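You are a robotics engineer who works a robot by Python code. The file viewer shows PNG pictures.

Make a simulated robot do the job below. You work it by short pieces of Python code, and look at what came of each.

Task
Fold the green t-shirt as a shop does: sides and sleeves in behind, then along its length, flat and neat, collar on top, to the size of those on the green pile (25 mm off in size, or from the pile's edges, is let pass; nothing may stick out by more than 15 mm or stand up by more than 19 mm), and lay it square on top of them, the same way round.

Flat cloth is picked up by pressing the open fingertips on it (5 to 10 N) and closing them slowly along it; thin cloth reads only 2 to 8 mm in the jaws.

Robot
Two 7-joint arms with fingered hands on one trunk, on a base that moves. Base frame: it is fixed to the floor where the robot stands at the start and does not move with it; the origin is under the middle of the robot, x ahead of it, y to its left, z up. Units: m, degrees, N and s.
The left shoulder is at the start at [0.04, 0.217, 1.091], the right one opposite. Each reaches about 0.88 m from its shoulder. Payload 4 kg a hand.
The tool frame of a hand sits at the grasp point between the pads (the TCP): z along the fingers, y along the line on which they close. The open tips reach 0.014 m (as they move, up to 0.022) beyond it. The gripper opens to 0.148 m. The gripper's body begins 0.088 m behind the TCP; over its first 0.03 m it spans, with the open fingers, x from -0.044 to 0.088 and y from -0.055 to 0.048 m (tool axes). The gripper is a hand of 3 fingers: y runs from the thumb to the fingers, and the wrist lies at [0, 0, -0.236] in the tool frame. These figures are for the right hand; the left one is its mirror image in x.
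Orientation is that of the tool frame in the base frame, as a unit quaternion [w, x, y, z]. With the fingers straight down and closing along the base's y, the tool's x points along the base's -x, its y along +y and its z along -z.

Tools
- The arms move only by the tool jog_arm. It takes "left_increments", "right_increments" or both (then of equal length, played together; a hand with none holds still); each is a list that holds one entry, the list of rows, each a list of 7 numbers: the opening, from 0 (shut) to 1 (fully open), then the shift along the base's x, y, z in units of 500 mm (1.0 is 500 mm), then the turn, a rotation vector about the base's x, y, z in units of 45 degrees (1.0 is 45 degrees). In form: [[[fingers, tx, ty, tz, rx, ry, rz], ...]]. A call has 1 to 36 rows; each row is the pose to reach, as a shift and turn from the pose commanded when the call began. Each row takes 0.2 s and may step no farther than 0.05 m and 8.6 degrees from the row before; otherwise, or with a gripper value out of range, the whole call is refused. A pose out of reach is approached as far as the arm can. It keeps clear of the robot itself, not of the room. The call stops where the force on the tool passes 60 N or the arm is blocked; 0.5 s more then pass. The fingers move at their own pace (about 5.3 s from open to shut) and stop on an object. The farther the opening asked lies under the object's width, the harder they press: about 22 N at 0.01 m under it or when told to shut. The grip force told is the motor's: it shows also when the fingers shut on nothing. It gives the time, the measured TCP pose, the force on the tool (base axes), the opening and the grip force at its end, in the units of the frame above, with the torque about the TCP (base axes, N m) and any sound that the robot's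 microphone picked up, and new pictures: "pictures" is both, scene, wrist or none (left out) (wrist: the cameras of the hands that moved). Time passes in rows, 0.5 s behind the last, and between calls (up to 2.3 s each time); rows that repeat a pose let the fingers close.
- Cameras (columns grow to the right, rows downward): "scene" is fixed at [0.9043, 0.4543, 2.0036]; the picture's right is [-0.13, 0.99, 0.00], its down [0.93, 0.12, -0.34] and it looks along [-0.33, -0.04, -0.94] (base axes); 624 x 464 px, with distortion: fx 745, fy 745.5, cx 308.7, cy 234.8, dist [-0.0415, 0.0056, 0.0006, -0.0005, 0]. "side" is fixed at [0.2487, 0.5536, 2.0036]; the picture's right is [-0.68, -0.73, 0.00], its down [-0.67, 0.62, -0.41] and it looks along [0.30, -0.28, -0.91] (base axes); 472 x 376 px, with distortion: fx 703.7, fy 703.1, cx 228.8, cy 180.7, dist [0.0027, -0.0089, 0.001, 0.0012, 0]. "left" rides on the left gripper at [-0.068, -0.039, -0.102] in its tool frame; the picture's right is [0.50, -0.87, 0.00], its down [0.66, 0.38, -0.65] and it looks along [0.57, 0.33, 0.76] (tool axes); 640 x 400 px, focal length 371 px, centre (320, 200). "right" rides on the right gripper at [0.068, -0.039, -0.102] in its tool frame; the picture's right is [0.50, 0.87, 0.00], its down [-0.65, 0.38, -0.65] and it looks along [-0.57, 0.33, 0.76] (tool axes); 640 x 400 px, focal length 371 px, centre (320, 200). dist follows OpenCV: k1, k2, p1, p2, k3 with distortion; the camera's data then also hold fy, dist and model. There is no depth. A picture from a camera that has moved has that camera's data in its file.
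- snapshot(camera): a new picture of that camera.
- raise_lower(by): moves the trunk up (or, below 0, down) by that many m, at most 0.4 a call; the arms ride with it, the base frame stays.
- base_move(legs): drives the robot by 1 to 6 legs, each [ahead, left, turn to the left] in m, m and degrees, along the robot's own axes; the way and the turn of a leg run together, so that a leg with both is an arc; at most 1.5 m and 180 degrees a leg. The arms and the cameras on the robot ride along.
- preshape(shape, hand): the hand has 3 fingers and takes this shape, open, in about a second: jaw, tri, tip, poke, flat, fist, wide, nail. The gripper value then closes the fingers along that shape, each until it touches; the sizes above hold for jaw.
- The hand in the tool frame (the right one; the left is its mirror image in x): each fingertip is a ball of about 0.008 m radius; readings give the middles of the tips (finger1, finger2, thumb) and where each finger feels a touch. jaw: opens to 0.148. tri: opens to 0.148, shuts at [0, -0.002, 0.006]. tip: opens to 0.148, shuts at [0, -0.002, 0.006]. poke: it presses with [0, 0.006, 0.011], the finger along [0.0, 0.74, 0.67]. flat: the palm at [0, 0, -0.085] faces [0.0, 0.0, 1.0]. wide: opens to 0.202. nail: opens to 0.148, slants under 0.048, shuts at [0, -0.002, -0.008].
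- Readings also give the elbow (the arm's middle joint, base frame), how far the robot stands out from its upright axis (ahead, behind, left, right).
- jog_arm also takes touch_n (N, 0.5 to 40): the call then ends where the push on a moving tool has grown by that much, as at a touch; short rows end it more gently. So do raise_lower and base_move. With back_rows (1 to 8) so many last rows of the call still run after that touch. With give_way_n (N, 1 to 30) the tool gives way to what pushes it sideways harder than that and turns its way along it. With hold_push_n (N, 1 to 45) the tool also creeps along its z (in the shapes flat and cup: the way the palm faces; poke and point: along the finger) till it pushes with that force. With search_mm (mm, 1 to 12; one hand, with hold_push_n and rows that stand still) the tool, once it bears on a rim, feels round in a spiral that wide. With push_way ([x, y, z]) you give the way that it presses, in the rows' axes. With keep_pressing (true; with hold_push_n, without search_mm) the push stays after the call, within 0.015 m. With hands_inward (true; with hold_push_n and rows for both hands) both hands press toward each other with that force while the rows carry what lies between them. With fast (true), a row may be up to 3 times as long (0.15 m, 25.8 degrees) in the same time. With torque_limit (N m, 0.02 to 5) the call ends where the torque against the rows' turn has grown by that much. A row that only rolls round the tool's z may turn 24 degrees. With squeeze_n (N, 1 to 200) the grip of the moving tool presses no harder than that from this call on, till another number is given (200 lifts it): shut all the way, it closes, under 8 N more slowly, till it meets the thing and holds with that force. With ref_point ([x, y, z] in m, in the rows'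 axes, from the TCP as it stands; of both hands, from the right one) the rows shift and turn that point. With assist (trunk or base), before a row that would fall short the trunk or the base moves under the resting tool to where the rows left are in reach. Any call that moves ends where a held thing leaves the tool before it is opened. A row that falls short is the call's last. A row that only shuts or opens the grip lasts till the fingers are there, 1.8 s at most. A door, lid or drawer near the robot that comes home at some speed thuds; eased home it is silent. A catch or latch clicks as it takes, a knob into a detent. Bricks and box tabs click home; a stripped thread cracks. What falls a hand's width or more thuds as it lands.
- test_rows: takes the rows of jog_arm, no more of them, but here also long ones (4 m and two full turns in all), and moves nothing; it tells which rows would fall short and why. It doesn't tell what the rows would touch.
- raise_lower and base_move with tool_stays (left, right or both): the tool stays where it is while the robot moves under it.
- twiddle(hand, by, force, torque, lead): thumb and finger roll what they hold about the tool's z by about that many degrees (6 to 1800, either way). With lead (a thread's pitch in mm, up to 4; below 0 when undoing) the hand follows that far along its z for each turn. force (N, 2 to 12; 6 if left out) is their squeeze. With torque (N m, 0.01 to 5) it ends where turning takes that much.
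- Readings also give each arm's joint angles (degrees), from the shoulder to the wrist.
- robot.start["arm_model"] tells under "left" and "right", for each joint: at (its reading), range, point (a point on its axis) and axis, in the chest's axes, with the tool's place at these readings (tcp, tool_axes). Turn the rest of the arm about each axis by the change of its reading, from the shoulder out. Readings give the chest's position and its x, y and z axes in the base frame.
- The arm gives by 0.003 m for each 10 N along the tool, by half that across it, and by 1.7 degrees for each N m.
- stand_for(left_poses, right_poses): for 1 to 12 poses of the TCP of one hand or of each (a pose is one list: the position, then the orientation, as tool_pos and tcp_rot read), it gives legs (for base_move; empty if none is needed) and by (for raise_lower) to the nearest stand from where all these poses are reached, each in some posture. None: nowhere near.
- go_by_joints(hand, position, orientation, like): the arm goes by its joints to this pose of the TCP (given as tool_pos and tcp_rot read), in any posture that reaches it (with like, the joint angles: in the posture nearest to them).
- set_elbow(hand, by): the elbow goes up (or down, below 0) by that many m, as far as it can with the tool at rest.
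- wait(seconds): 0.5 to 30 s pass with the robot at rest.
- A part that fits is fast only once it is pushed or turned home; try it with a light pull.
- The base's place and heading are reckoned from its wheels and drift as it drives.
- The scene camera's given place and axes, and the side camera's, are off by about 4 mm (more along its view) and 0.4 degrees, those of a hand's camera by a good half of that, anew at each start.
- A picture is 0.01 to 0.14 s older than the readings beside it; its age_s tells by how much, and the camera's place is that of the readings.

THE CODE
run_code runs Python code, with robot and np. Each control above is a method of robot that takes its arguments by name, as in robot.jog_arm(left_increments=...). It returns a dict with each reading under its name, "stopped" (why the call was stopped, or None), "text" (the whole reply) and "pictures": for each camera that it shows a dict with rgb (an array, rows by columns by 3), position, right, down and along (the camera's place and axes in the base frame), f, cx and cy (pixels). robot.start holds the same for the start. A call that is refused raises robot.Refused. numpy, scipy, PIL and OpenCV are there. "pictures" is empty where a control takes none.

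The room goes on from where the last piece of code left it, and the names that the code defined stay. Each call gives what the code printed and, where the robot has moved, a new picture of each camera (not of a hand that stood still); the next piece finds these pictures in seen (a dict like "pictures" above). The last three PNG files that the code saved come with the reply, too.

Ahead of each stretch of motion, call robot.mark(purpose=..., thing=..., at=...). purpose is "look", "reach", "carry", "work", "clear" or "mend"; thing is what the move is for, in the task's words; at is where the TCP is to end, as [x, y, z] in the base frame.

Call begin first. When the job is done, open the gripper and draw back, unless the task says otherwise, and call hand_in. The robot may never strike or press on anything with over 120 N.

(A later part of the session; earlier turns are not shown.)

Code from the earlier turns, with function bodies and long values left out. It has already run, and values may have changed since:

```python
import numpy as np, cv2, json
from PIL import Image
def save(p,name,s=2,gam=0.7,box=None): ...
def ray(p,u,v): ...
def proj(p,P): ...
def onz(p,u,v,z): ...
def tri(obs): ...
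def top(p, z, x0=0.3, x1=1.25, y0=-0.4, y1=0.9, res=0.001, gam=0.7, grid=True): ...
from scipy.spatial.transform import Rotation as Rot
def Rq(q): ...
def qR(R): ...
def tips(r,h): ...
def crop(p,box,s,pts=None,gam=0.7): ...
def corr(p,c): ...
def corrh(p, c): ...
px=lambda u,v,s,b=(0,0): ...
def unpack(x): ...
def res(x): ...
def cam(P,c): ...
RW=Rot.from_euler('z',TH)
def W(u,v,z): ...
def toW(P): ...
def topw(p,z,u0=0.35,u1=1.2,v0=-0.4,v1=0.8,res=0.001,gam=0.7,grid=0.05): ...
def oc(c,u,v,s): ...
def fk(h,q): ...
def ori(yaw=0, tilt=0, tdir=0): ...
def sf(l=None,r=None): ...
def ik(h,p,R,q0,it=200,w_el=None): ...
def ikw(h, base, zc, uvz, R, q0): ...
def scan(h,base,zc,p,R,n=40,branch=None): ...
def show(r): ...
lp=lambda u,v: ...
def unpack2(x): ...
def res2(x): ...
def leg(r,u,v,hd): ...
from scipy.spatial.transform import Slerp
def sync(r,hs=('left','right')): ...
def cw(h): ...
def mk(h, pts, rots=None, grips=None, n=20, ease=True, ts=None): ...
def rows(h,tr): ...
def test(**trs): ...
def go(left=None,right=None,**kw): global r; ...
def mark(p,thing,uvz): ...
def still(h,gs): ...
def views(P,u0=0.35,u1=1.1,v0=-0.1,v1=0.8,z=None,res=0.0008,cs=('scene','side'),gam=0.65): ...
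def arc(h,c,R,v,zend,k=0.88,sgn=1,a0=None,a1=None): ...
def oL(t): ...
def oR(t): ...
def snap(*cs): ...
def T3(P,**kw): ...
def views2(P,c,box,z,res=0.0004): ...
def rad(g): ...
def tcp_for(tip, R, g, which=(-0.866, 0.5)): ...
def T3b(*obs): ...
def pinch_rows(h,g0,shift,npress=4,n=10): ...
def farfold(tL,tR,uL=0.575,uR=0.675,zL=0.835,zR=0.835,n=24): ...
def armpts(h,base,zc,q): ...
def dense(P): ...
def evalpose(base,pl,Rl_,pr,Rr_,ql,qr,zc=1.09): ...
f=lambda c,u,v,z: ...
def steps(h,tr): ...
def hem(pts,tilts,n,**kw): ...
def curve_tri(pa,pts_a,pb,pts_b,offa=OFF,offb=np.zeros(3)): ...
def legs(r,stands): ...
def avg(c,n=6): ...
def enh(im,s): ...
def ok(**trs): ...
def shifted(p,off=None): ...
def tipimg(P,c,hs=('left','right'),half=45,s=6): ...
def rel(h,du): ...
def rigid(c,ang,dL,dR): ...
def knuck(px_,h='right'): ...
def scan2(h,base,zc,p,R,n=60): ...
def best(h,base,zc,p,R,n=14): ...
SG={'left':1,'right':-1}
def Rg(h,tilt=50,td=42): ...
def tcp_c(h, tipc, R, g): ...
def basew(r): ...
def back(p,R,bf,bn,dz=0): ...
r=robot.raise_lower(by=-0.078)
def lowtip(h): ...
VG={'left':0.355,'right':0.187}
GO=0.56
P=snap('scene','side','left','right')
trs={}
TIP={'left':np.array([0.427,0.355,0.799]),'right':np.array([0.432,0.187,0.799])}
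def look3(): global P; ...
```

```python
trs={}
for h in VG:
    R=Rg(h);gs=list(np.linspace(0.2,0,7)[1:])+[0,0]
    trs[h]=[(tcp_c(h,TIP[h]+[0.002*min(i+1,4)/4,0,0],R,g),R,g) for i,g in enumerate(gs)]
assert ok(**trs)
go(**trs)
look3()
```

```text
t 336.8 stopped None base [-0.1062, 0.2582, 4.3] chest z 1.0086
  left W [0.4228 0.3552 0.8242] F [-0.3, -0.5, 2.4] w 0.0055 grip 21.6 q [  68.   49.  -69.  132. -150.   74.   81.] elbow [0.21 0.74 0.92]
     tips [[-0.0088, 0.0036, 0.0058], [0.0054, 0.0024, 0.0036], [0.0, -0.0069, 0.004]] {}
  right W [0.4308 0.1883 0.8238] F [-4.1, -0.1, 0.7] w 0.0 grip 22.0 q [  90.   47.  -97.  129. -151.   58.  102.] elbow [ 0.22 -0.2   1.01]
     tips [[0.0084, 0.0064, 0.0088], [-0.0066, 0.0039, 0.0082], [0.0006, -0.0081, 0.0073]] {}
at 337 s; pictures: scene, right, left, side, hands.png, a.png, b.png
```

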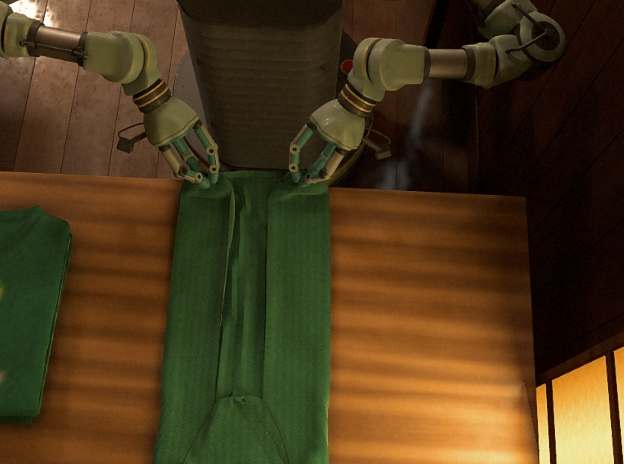

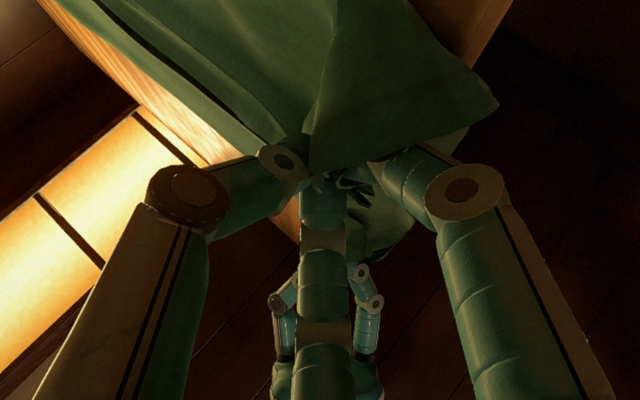

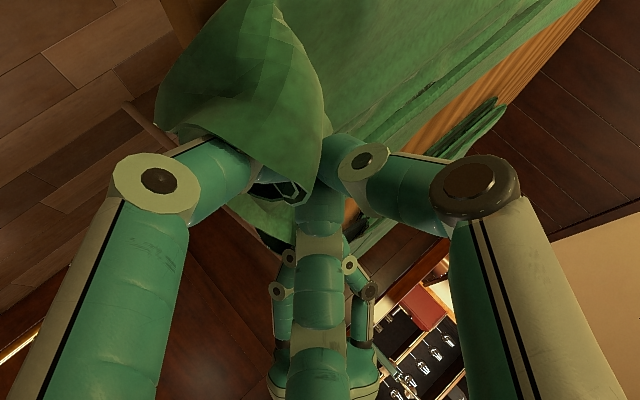

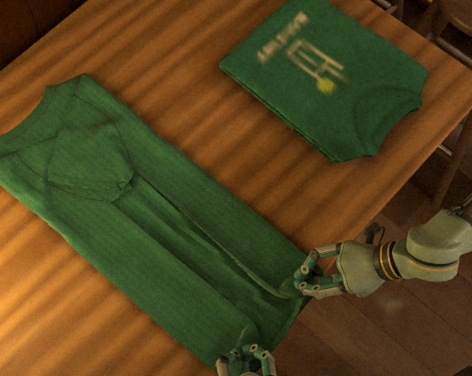

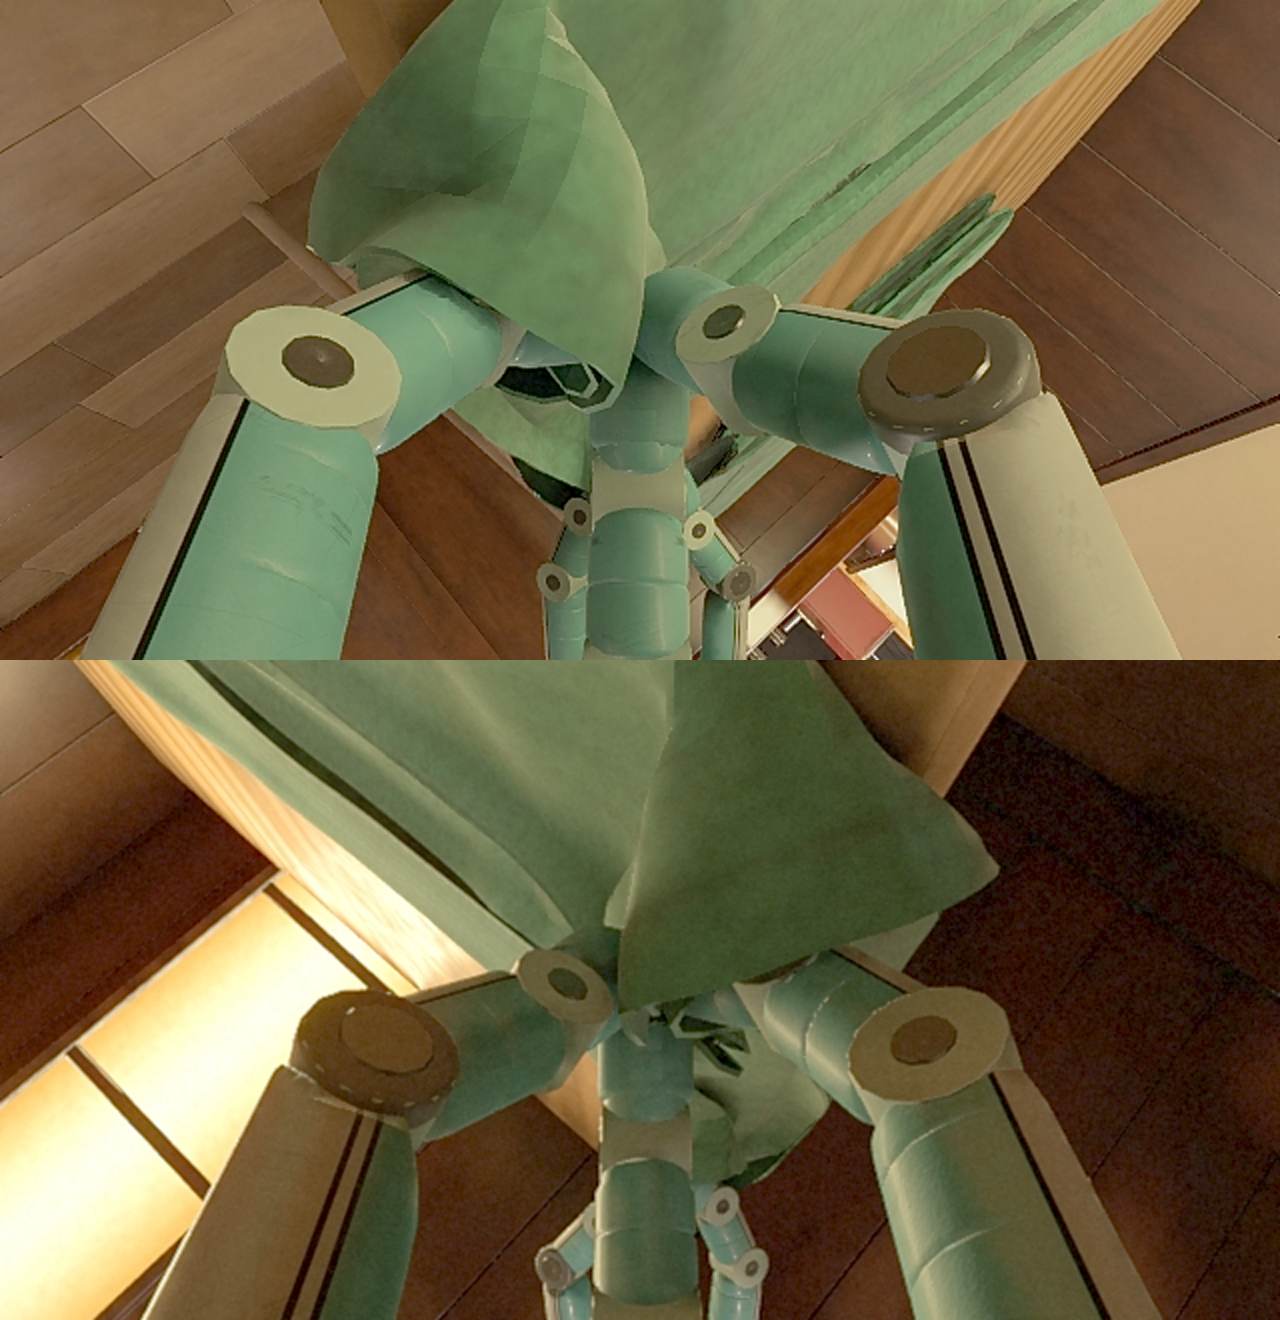

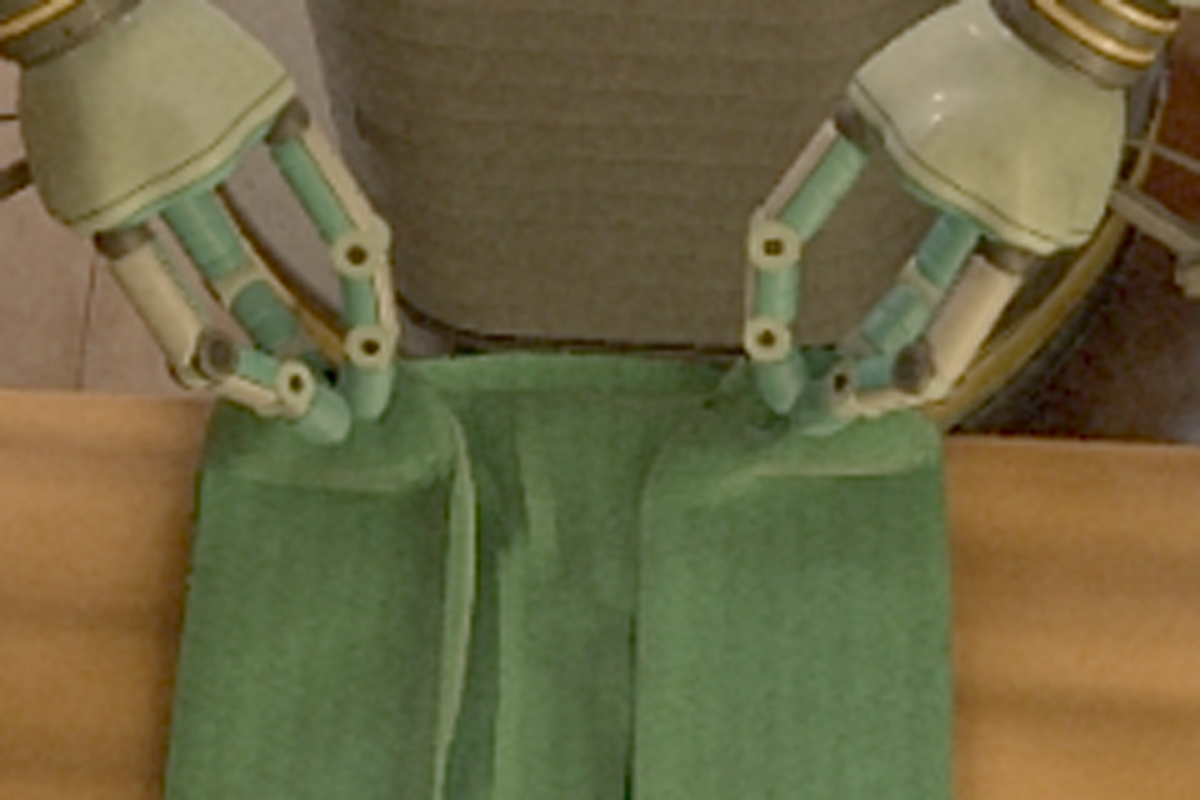

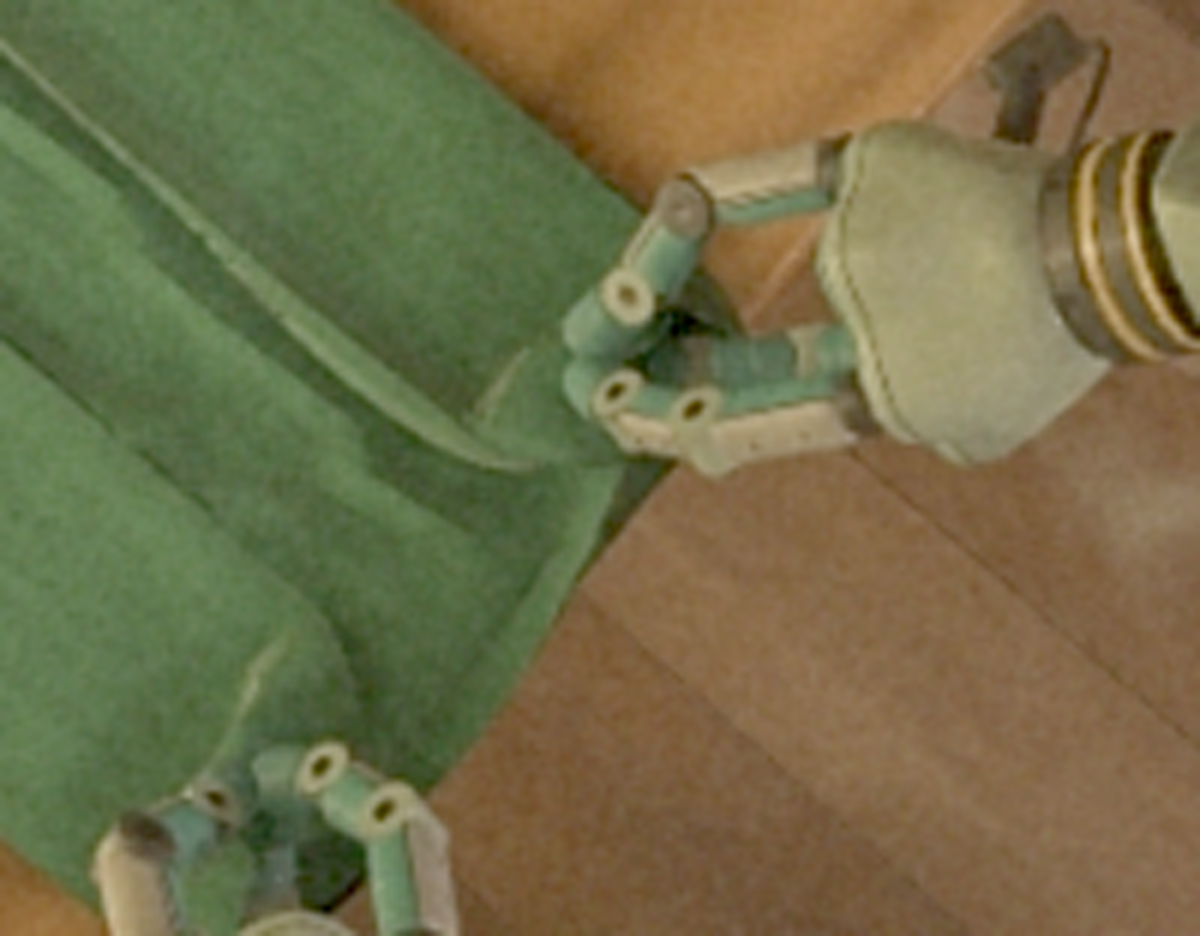

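```python
def Rv(phi): return RW*Rot.from_euler('y',phi,degrees=True)*RW.inv()
def Rphi(h,phi,td=42): return Rv(phi)*Rg(h,90,td)
pl,pr=cw('left'),cw('right');print(pl,pr)
trs={'left':mk('left',[(0.395,0.358,0.90),(0.355,0.359,0.99),(0.315,0.359,1.048)],[Slerp([0,1],Rot.concatenate([Rg('left'),Rphi('left',62)]))(0.6),Rphi('left',66),Rphi('left',73)],[0,0,0],n=20),
 'right':mk('right',[(0.400,0.184,0.896),(0.358,0.183,0.985),(0.317,0.183,1.043)],[Slerp([0,1],Rot.concatenate([Rg('right'),Rphi('right',62)]))(0.6),Rphi('right',66),Rphi('right',73)],[0,0,0],n=20)}
print(ok(**trs))
b=basew(r);ql=np.array(r['left_joint angles'])
for t in trs['left'][1::3]:
    ql,e,el=ikw('left',b,1.008,t[0],t[1],ql);print(ql.round(),round(e,4),el.round(3))
views(P,0.85,1.12,0.08,0.48,z=0.786,res=0.0004,cs=('side',))
```

```text
[0.4184 0.3546 0.825 ] [0.4264 0.1874 0.825 ]
True
[  69.   50.  -67.  131. -146.   75.   83.] 0.0 [0.204 0.739 0.929]
[  72.   50.  -62.  130. -135.   77.   87.] 0.0 [0.205 0.742 0.943]
[  75.   50.  -56.  129. -124.   81.   92.] 0.0 [0.207 0.743 0.96 ]
[  79.   50.  -52.  127. -115.   86.   98.] 0.0002 [0.212 0.742 0.982]
[  84.   49.  -48.  125. -108.   91.  103.] 0.0 [0.217 0.739 1.003]
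[  89.   48.  -47.  123. -103.   96.  105.] 0.0 [0.222 0.733 1.026]
[  92.   47.  -46.  122. -101.   99.  107.] 0.0 [0.224 0.73  1.039]
at 337 s; pictures: scene, side, top_side.png
```

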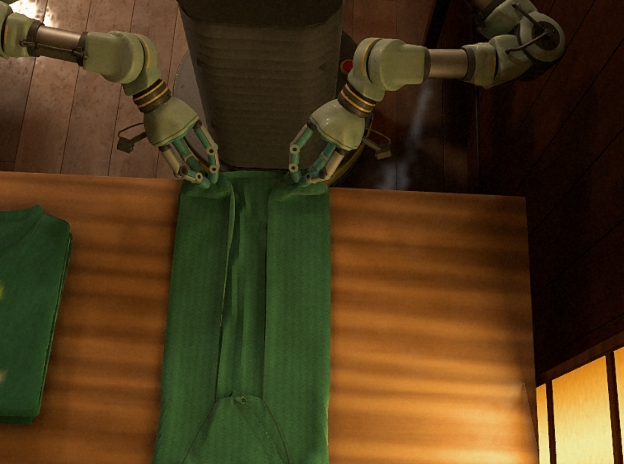

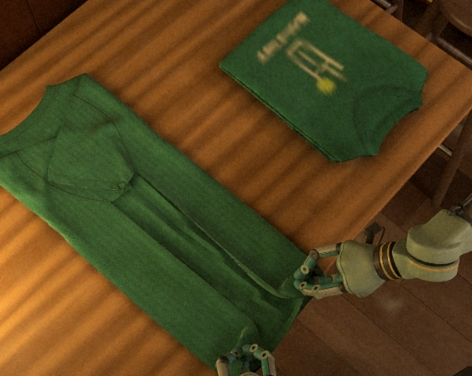

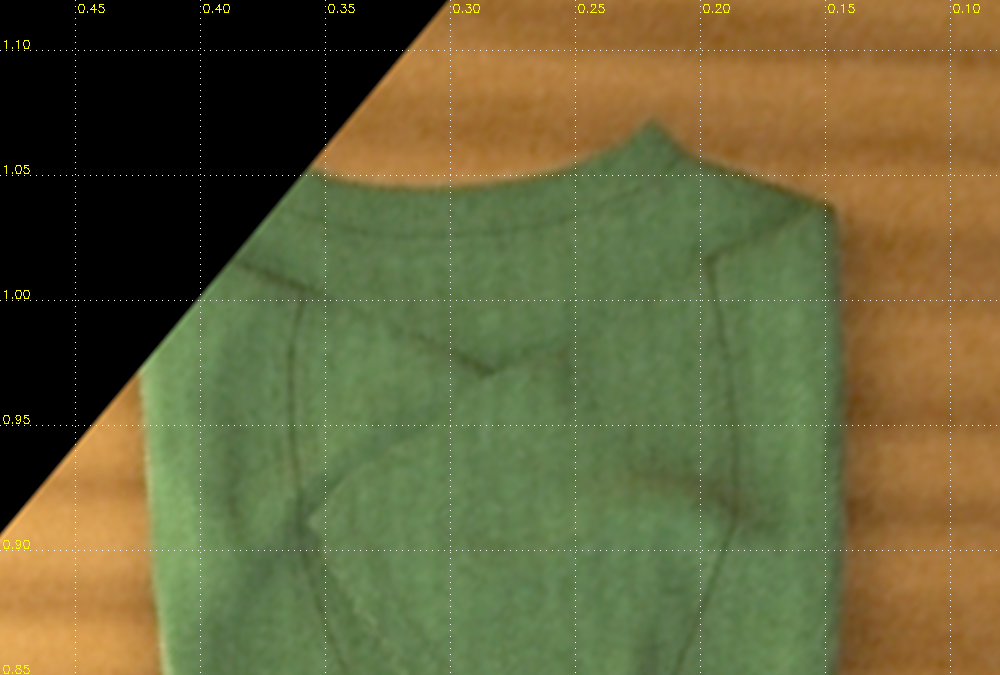

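```python
mark('work','green t-shirt (fold the hem half over along its length)',(0.725,0.36,0.82))
go(**trs)
P=snap('scene','side','left','right')
Image.fromarray(np.vstack([crop(P['left'],(0,0,640,330),2,gam=0.55),crop(P['right'],(0,0,640,330),2,gam=0.55)])).save('hands.png')
Image.fromarray(crop(P['scene'],(100,20,420,464),3,gam=0.6)).save('a.png')
views(P,0.35,0.95,0.05,0.5,z=0.786,res=0.0006,cs=('side',))
```

```text
t 341.5 stopped None base [-0.1062, 0.2582, 4.3] chest z 1.0084
  left W [0.3196 0.3596 1.047 ] F [-0.3, -0.6, 0.8] w 0.0051 grip 22.0 q [  92.   47.  -46.  122. -101.   99.  107.] elbow [0.22 0.73 1.04]
     tips [[-0.0098, 0.0036, 0.0043], [0.0054, 0.0024, 0.0036], [0.0, -0.0069, 0.004]] {}
  right W [0.3218 0.1842 1.0423] F [-1.8, -0.2, -1.1] w 0.0 grip 22.1 q [112.  51. -75. 122. -86.  76. 110.] elbow [ 0.18 -0.22  1.11]
     tips [[0.0095, 0.0049, 0.008], [-0.006, 0.0036, 0.0077], [0.0003, -0.0072, 0.0069]] {}
at 342 s; pictures: scene, right, left, side, hands.png, a.png, top_side.png
```

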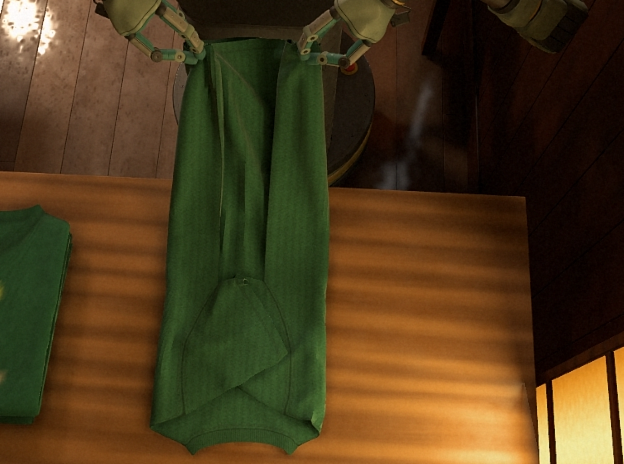

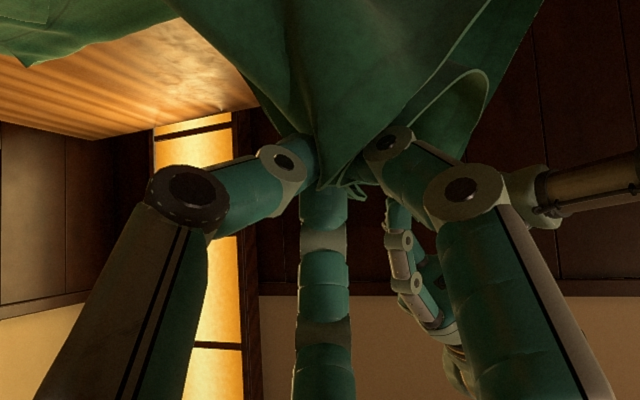

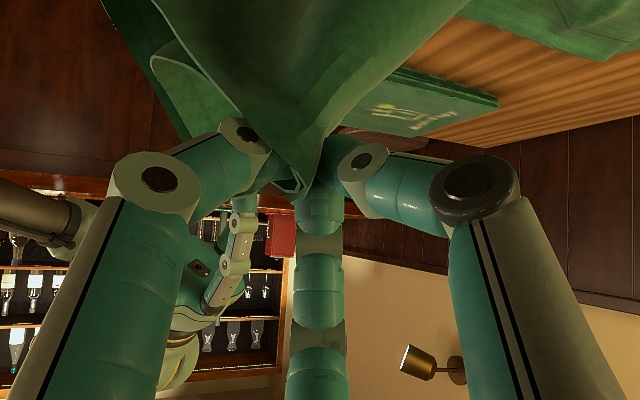

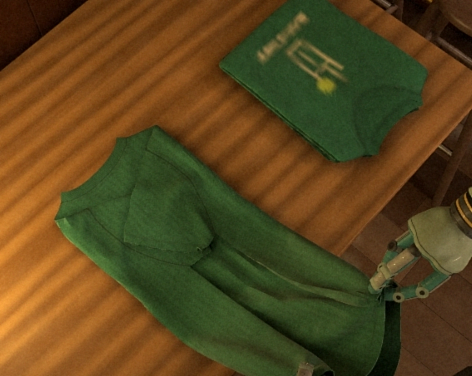

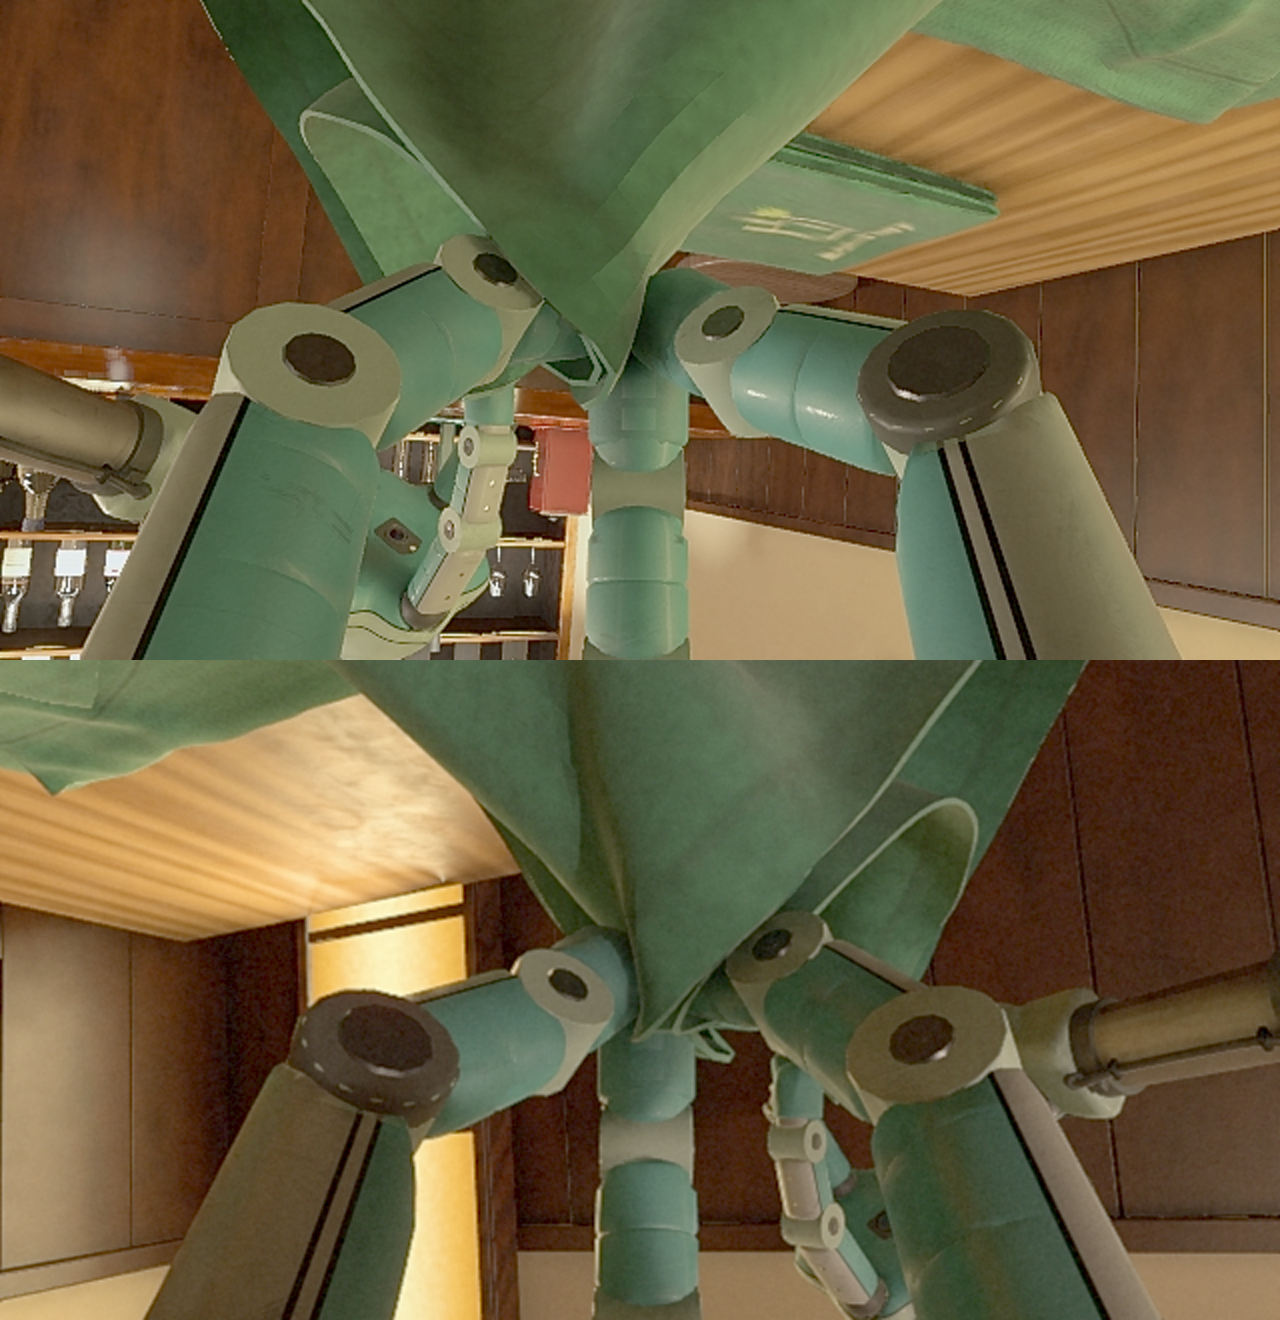

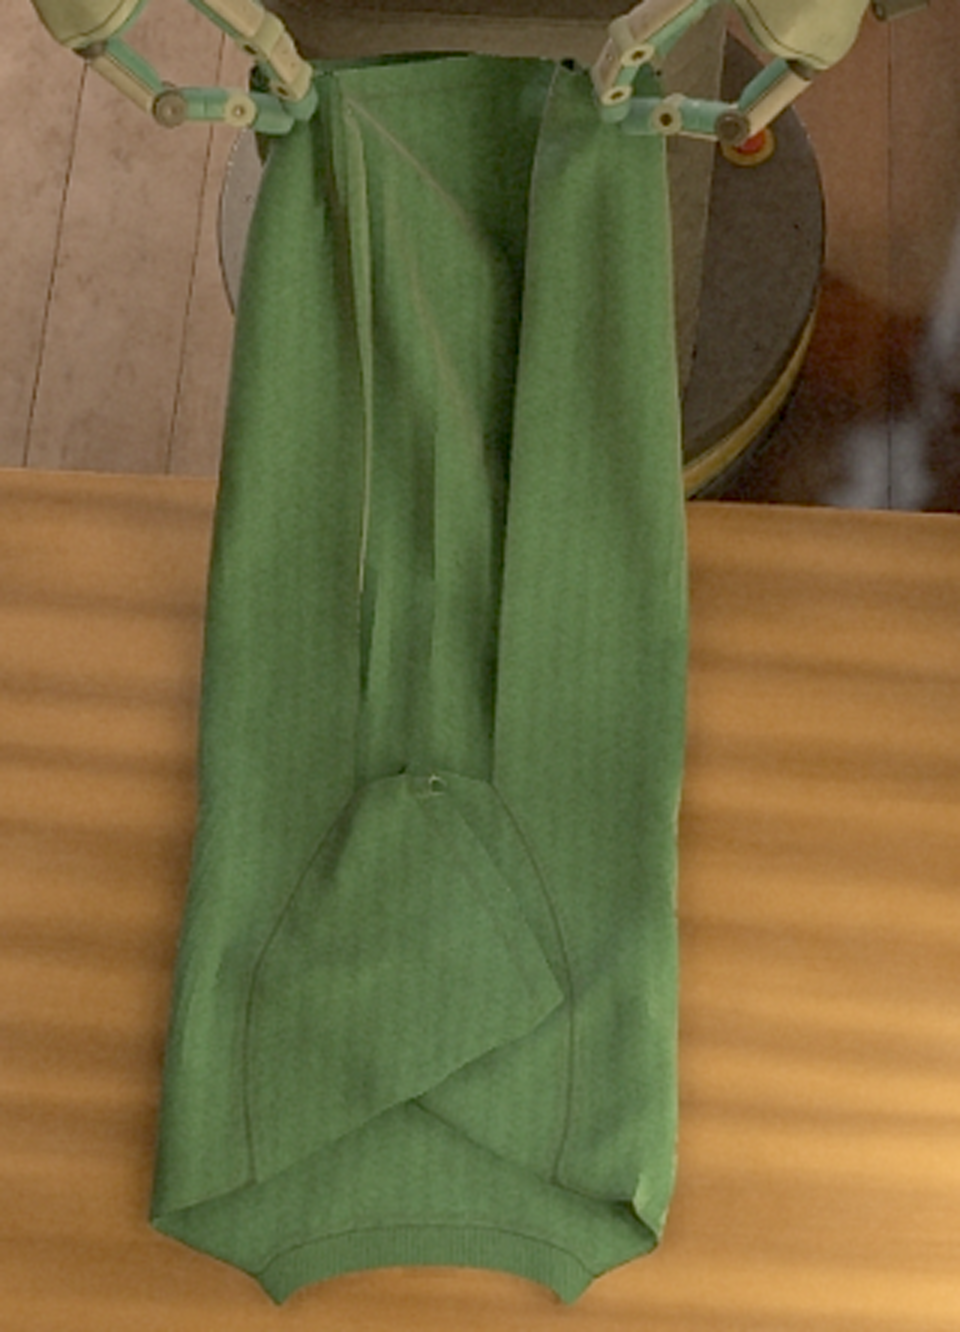

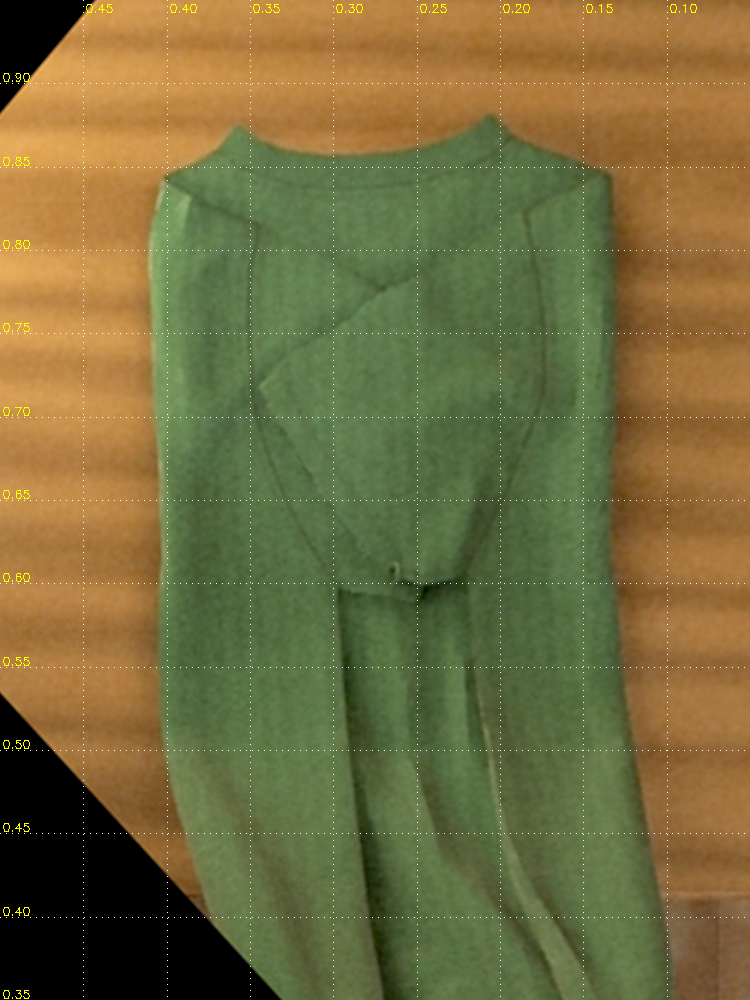

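```python
trs={'left':mk('left',[(0.28,0.361,1.121)],[Rphi('left',73)],[0],n=8),
 'right':mk('right',[(0.281,0.181,1.116)],[Rphi('right',73)],[0],n=8)}
assert ok(**trs)
go(**trs)
P=snap('scene','side','left','right')
Image.fromarray(np.vstack([crop(P['left'],(0,0,640,330),2,gam=0.55),crop(P['right'],(0,0,640,330),2,gam=0.55)])).save('hands.png')
views(P,0.35,0.90,0.05,0.5,z=0.786,res=0.0006)
```

```text
t 343.7 stopped None base [-0.1062, 0.2582, 4.3] chest z 1.0094
  left W [0.2843 0.3616 1.12  ] F [-0.1, -0.8, 1.1] w 0.0051 grip 21.6 q [103.  44. -43. 118. -96. 106. 109.] elbow [0.22 0.72 1.09]
     tips [[-0.0098, 0.0036, 0.0043], [0.0054, 0.0024, 0.0036], [0.0, -0.0069, 0.004]] {}
  right W [0.2854 0.1824 1.115 ] F [-1.9, 0.0, -0.4] w 0.0 grip 21.8 q [121.  49. -72. 118. -80.  83. 110.] elbow [ 0.17 -0.21  1.15]
     tips [[0.0095, 0.0049, 0.008], [-0.006, 0.0036, 0.0077], [0.0003, -0.0072, 0.0069]] {}
at 344 s; pictures: scene, right, left, side, hands.png, top_scene.png, top_side.png
```

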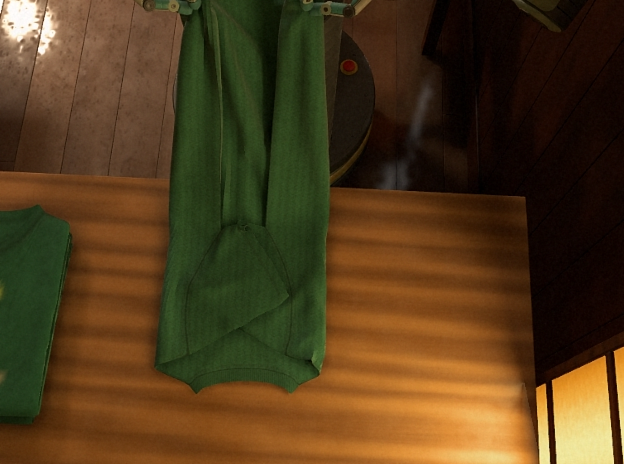

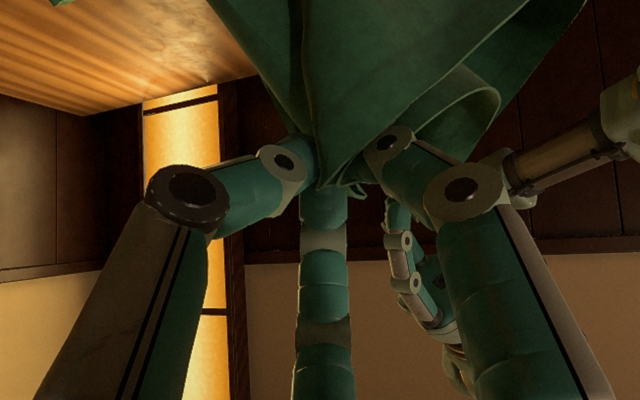

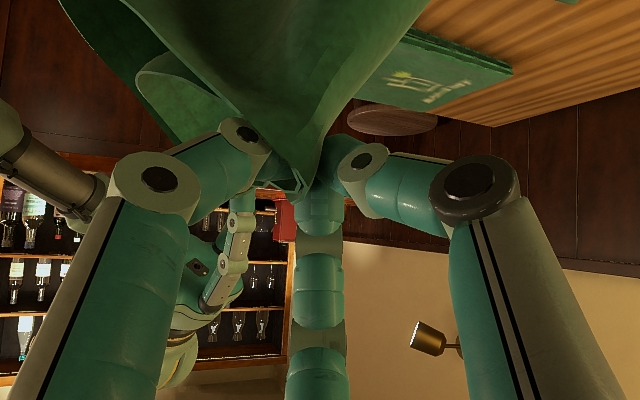

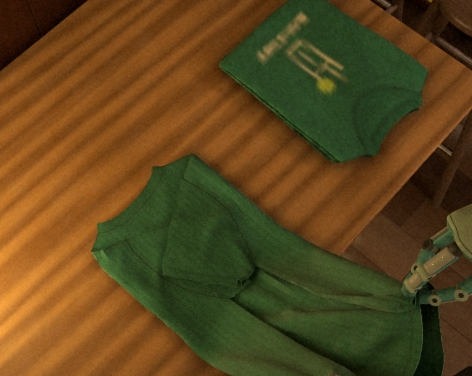

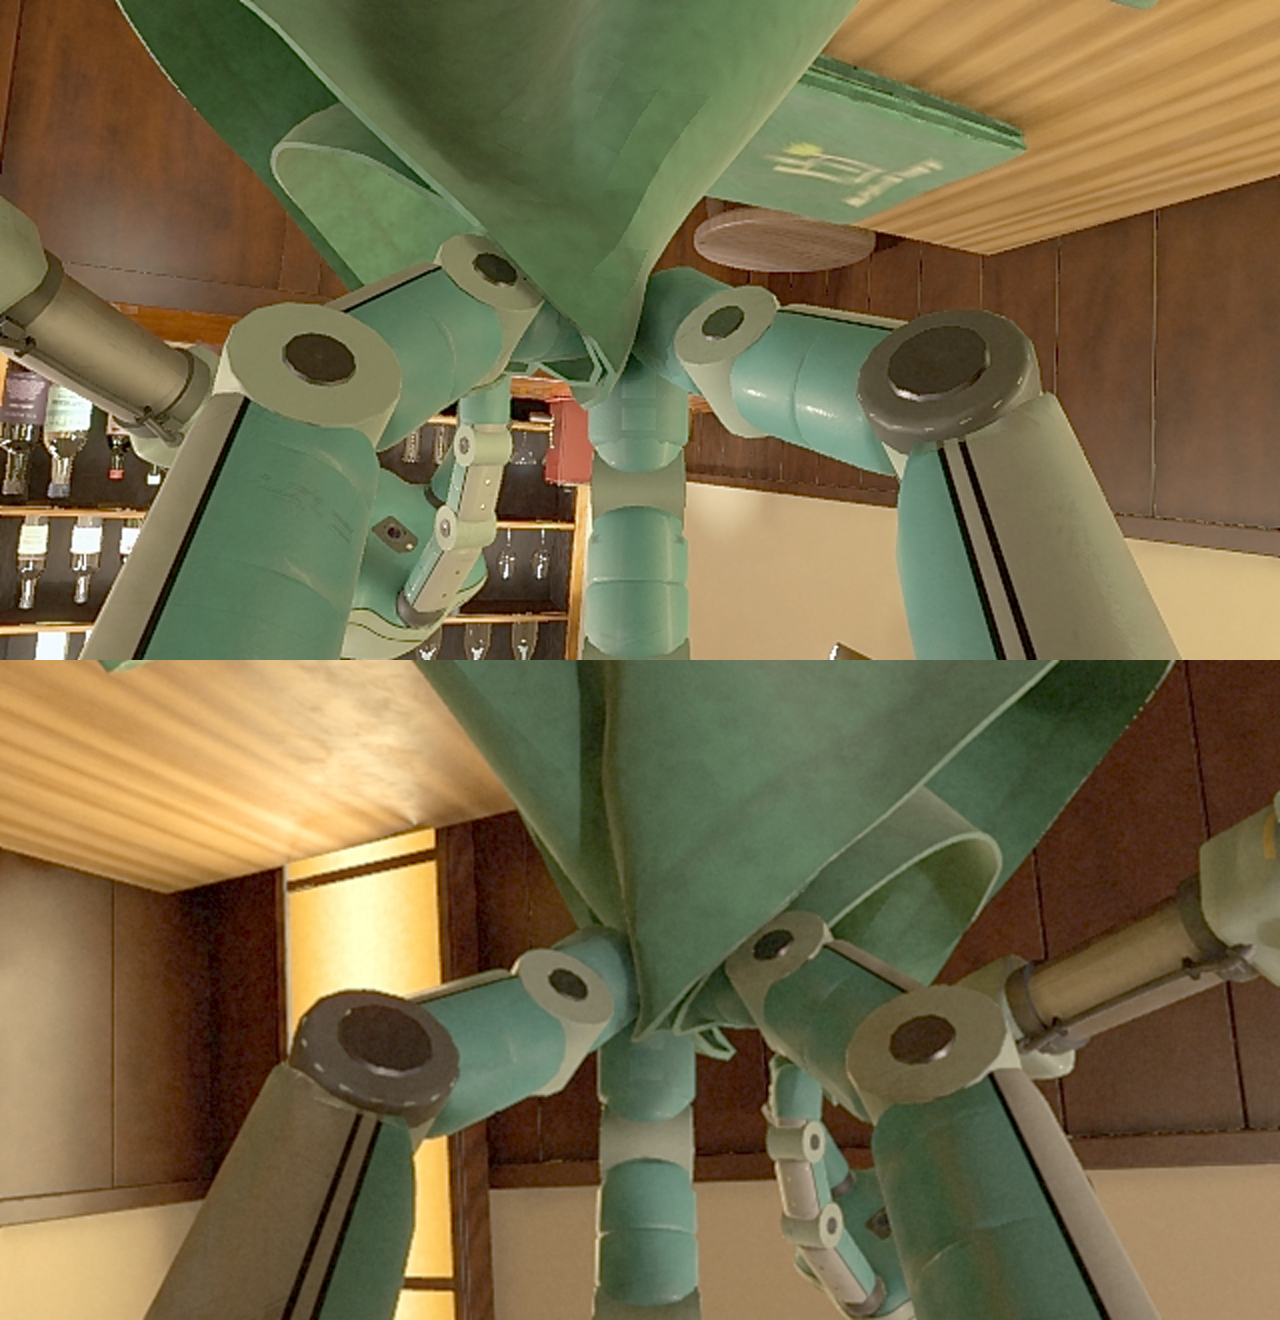

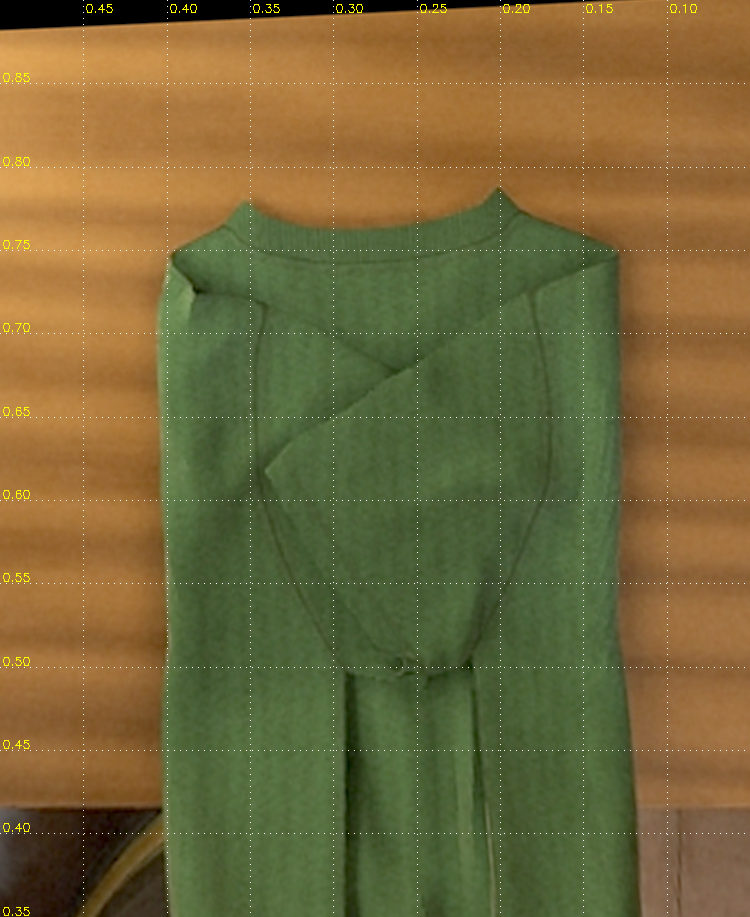

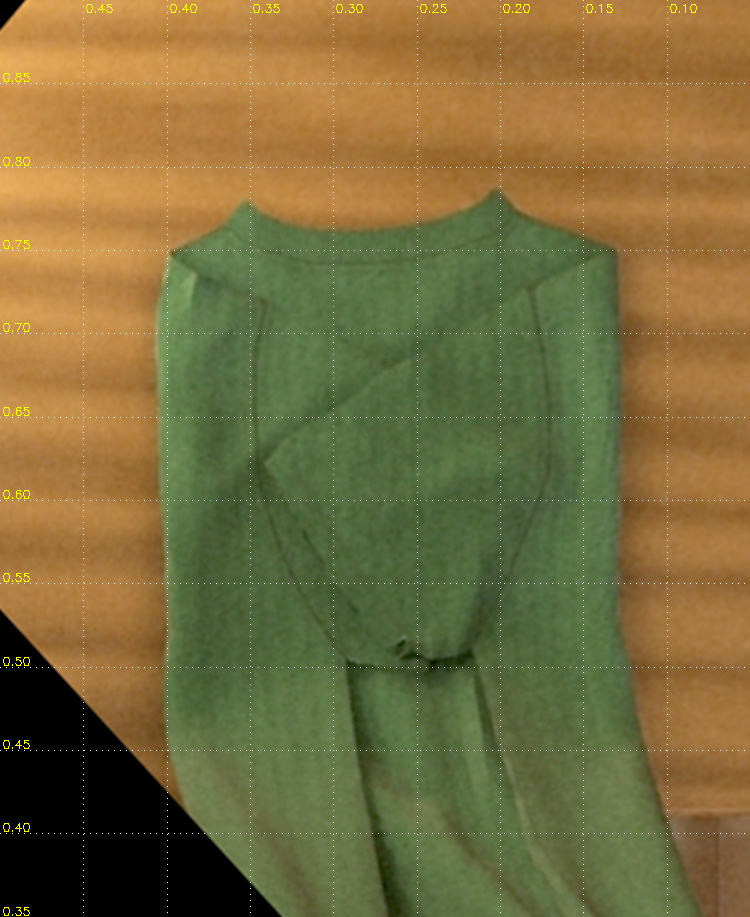

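```python
trs={'left':mk('left',[(0.285,0.361,1.072)],[Rphi('left',88)],[0],n=5),
 'right':mk('right',[(0.285,0.181,1.068)],[Rphi('right',88)],[0],n=5)}
assert ok(**trs)
go(**trs)
b=basew(r);print(b)
lg=legs(r,[(0.156,b[1]-0.003,b[2])]);print(lg)
r=robot.base_move(legs=lg);sync(r);show(r)
P=snap('scene','side','left','right')
Image.fromarray(np.vstack([tipimg(P,'scene'),tipimg(P,'side')])).save('a.png')
views(P,0.35,0.90,0.05,0.5,z=0.786,res=0.0006)
```

```text
t 345.7 stopped None base [-0.1062, 0.2582, 4.3] chest z 1.0094
  left W [0.2893 0.3616 1.0713] F [-0.4, -0.8, 1.5] w 0.0051 grip 21.8 q [ 95.  44. -45. 115. -92. 107. 110.] elbow [0.23 0.72 1.06]
     tips [[-0.0098, 0.0036, 0.0043], [0.0054, 0.0024, 0.0036], [0.0, -0.0069, 0.004]] {}
  right W [0.2891 0.1825 1.0672] F [-0.5, 0.0, -0.2] w 0.0 grip 21.4 q [114.  49. -74. 116. -74.  85. 110.] elbow [ 0.19 -0.21  1.13]
     tips [[0.0095, 0.0049, 0.008], [-0.006, 0.0036, 0.0077], [0.0003, -0.0072, 0.0069]] {}
[-0.088   0.2653 -0.55  ]
[[0.24400715983334317, -0.0006577656920228291, 0.0]]
t 348.0 stopped None base [0.1452, 0.2719, 4.5] chest z 1.0094
  left W [0.5393 0.3582 1.0725] F [-0.4, -0.8, 0.9] w 0.0051 grip 21.4 q [ 96.  44. -45. 116. -92. 107. 110.] elbow [0.49 0.72 1.06]
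     tips [[-0.0098, 0.0036, 0.0043], [0.0054, 0.0024, 0.0036], [0.0, -0.0069, 0.004]] {}
  right W [0.5394 0.1787 1.0682] F [-1.0, 0.2, -0.1] w 0.0 grip 22.4 q [114.  49. -74. 116. -74.  85. 110.] elbow [ 0.44 -0.21  1.13]
     tips [[0.0095, 0.0049, 0.008], [-0.006, 0.0036, 0.0077], [0.0003, -0.0072, 0.0069]] {}
at 349 s; pictures: scene, right, left, side, a.png, top_scene.png, top_side.png
```

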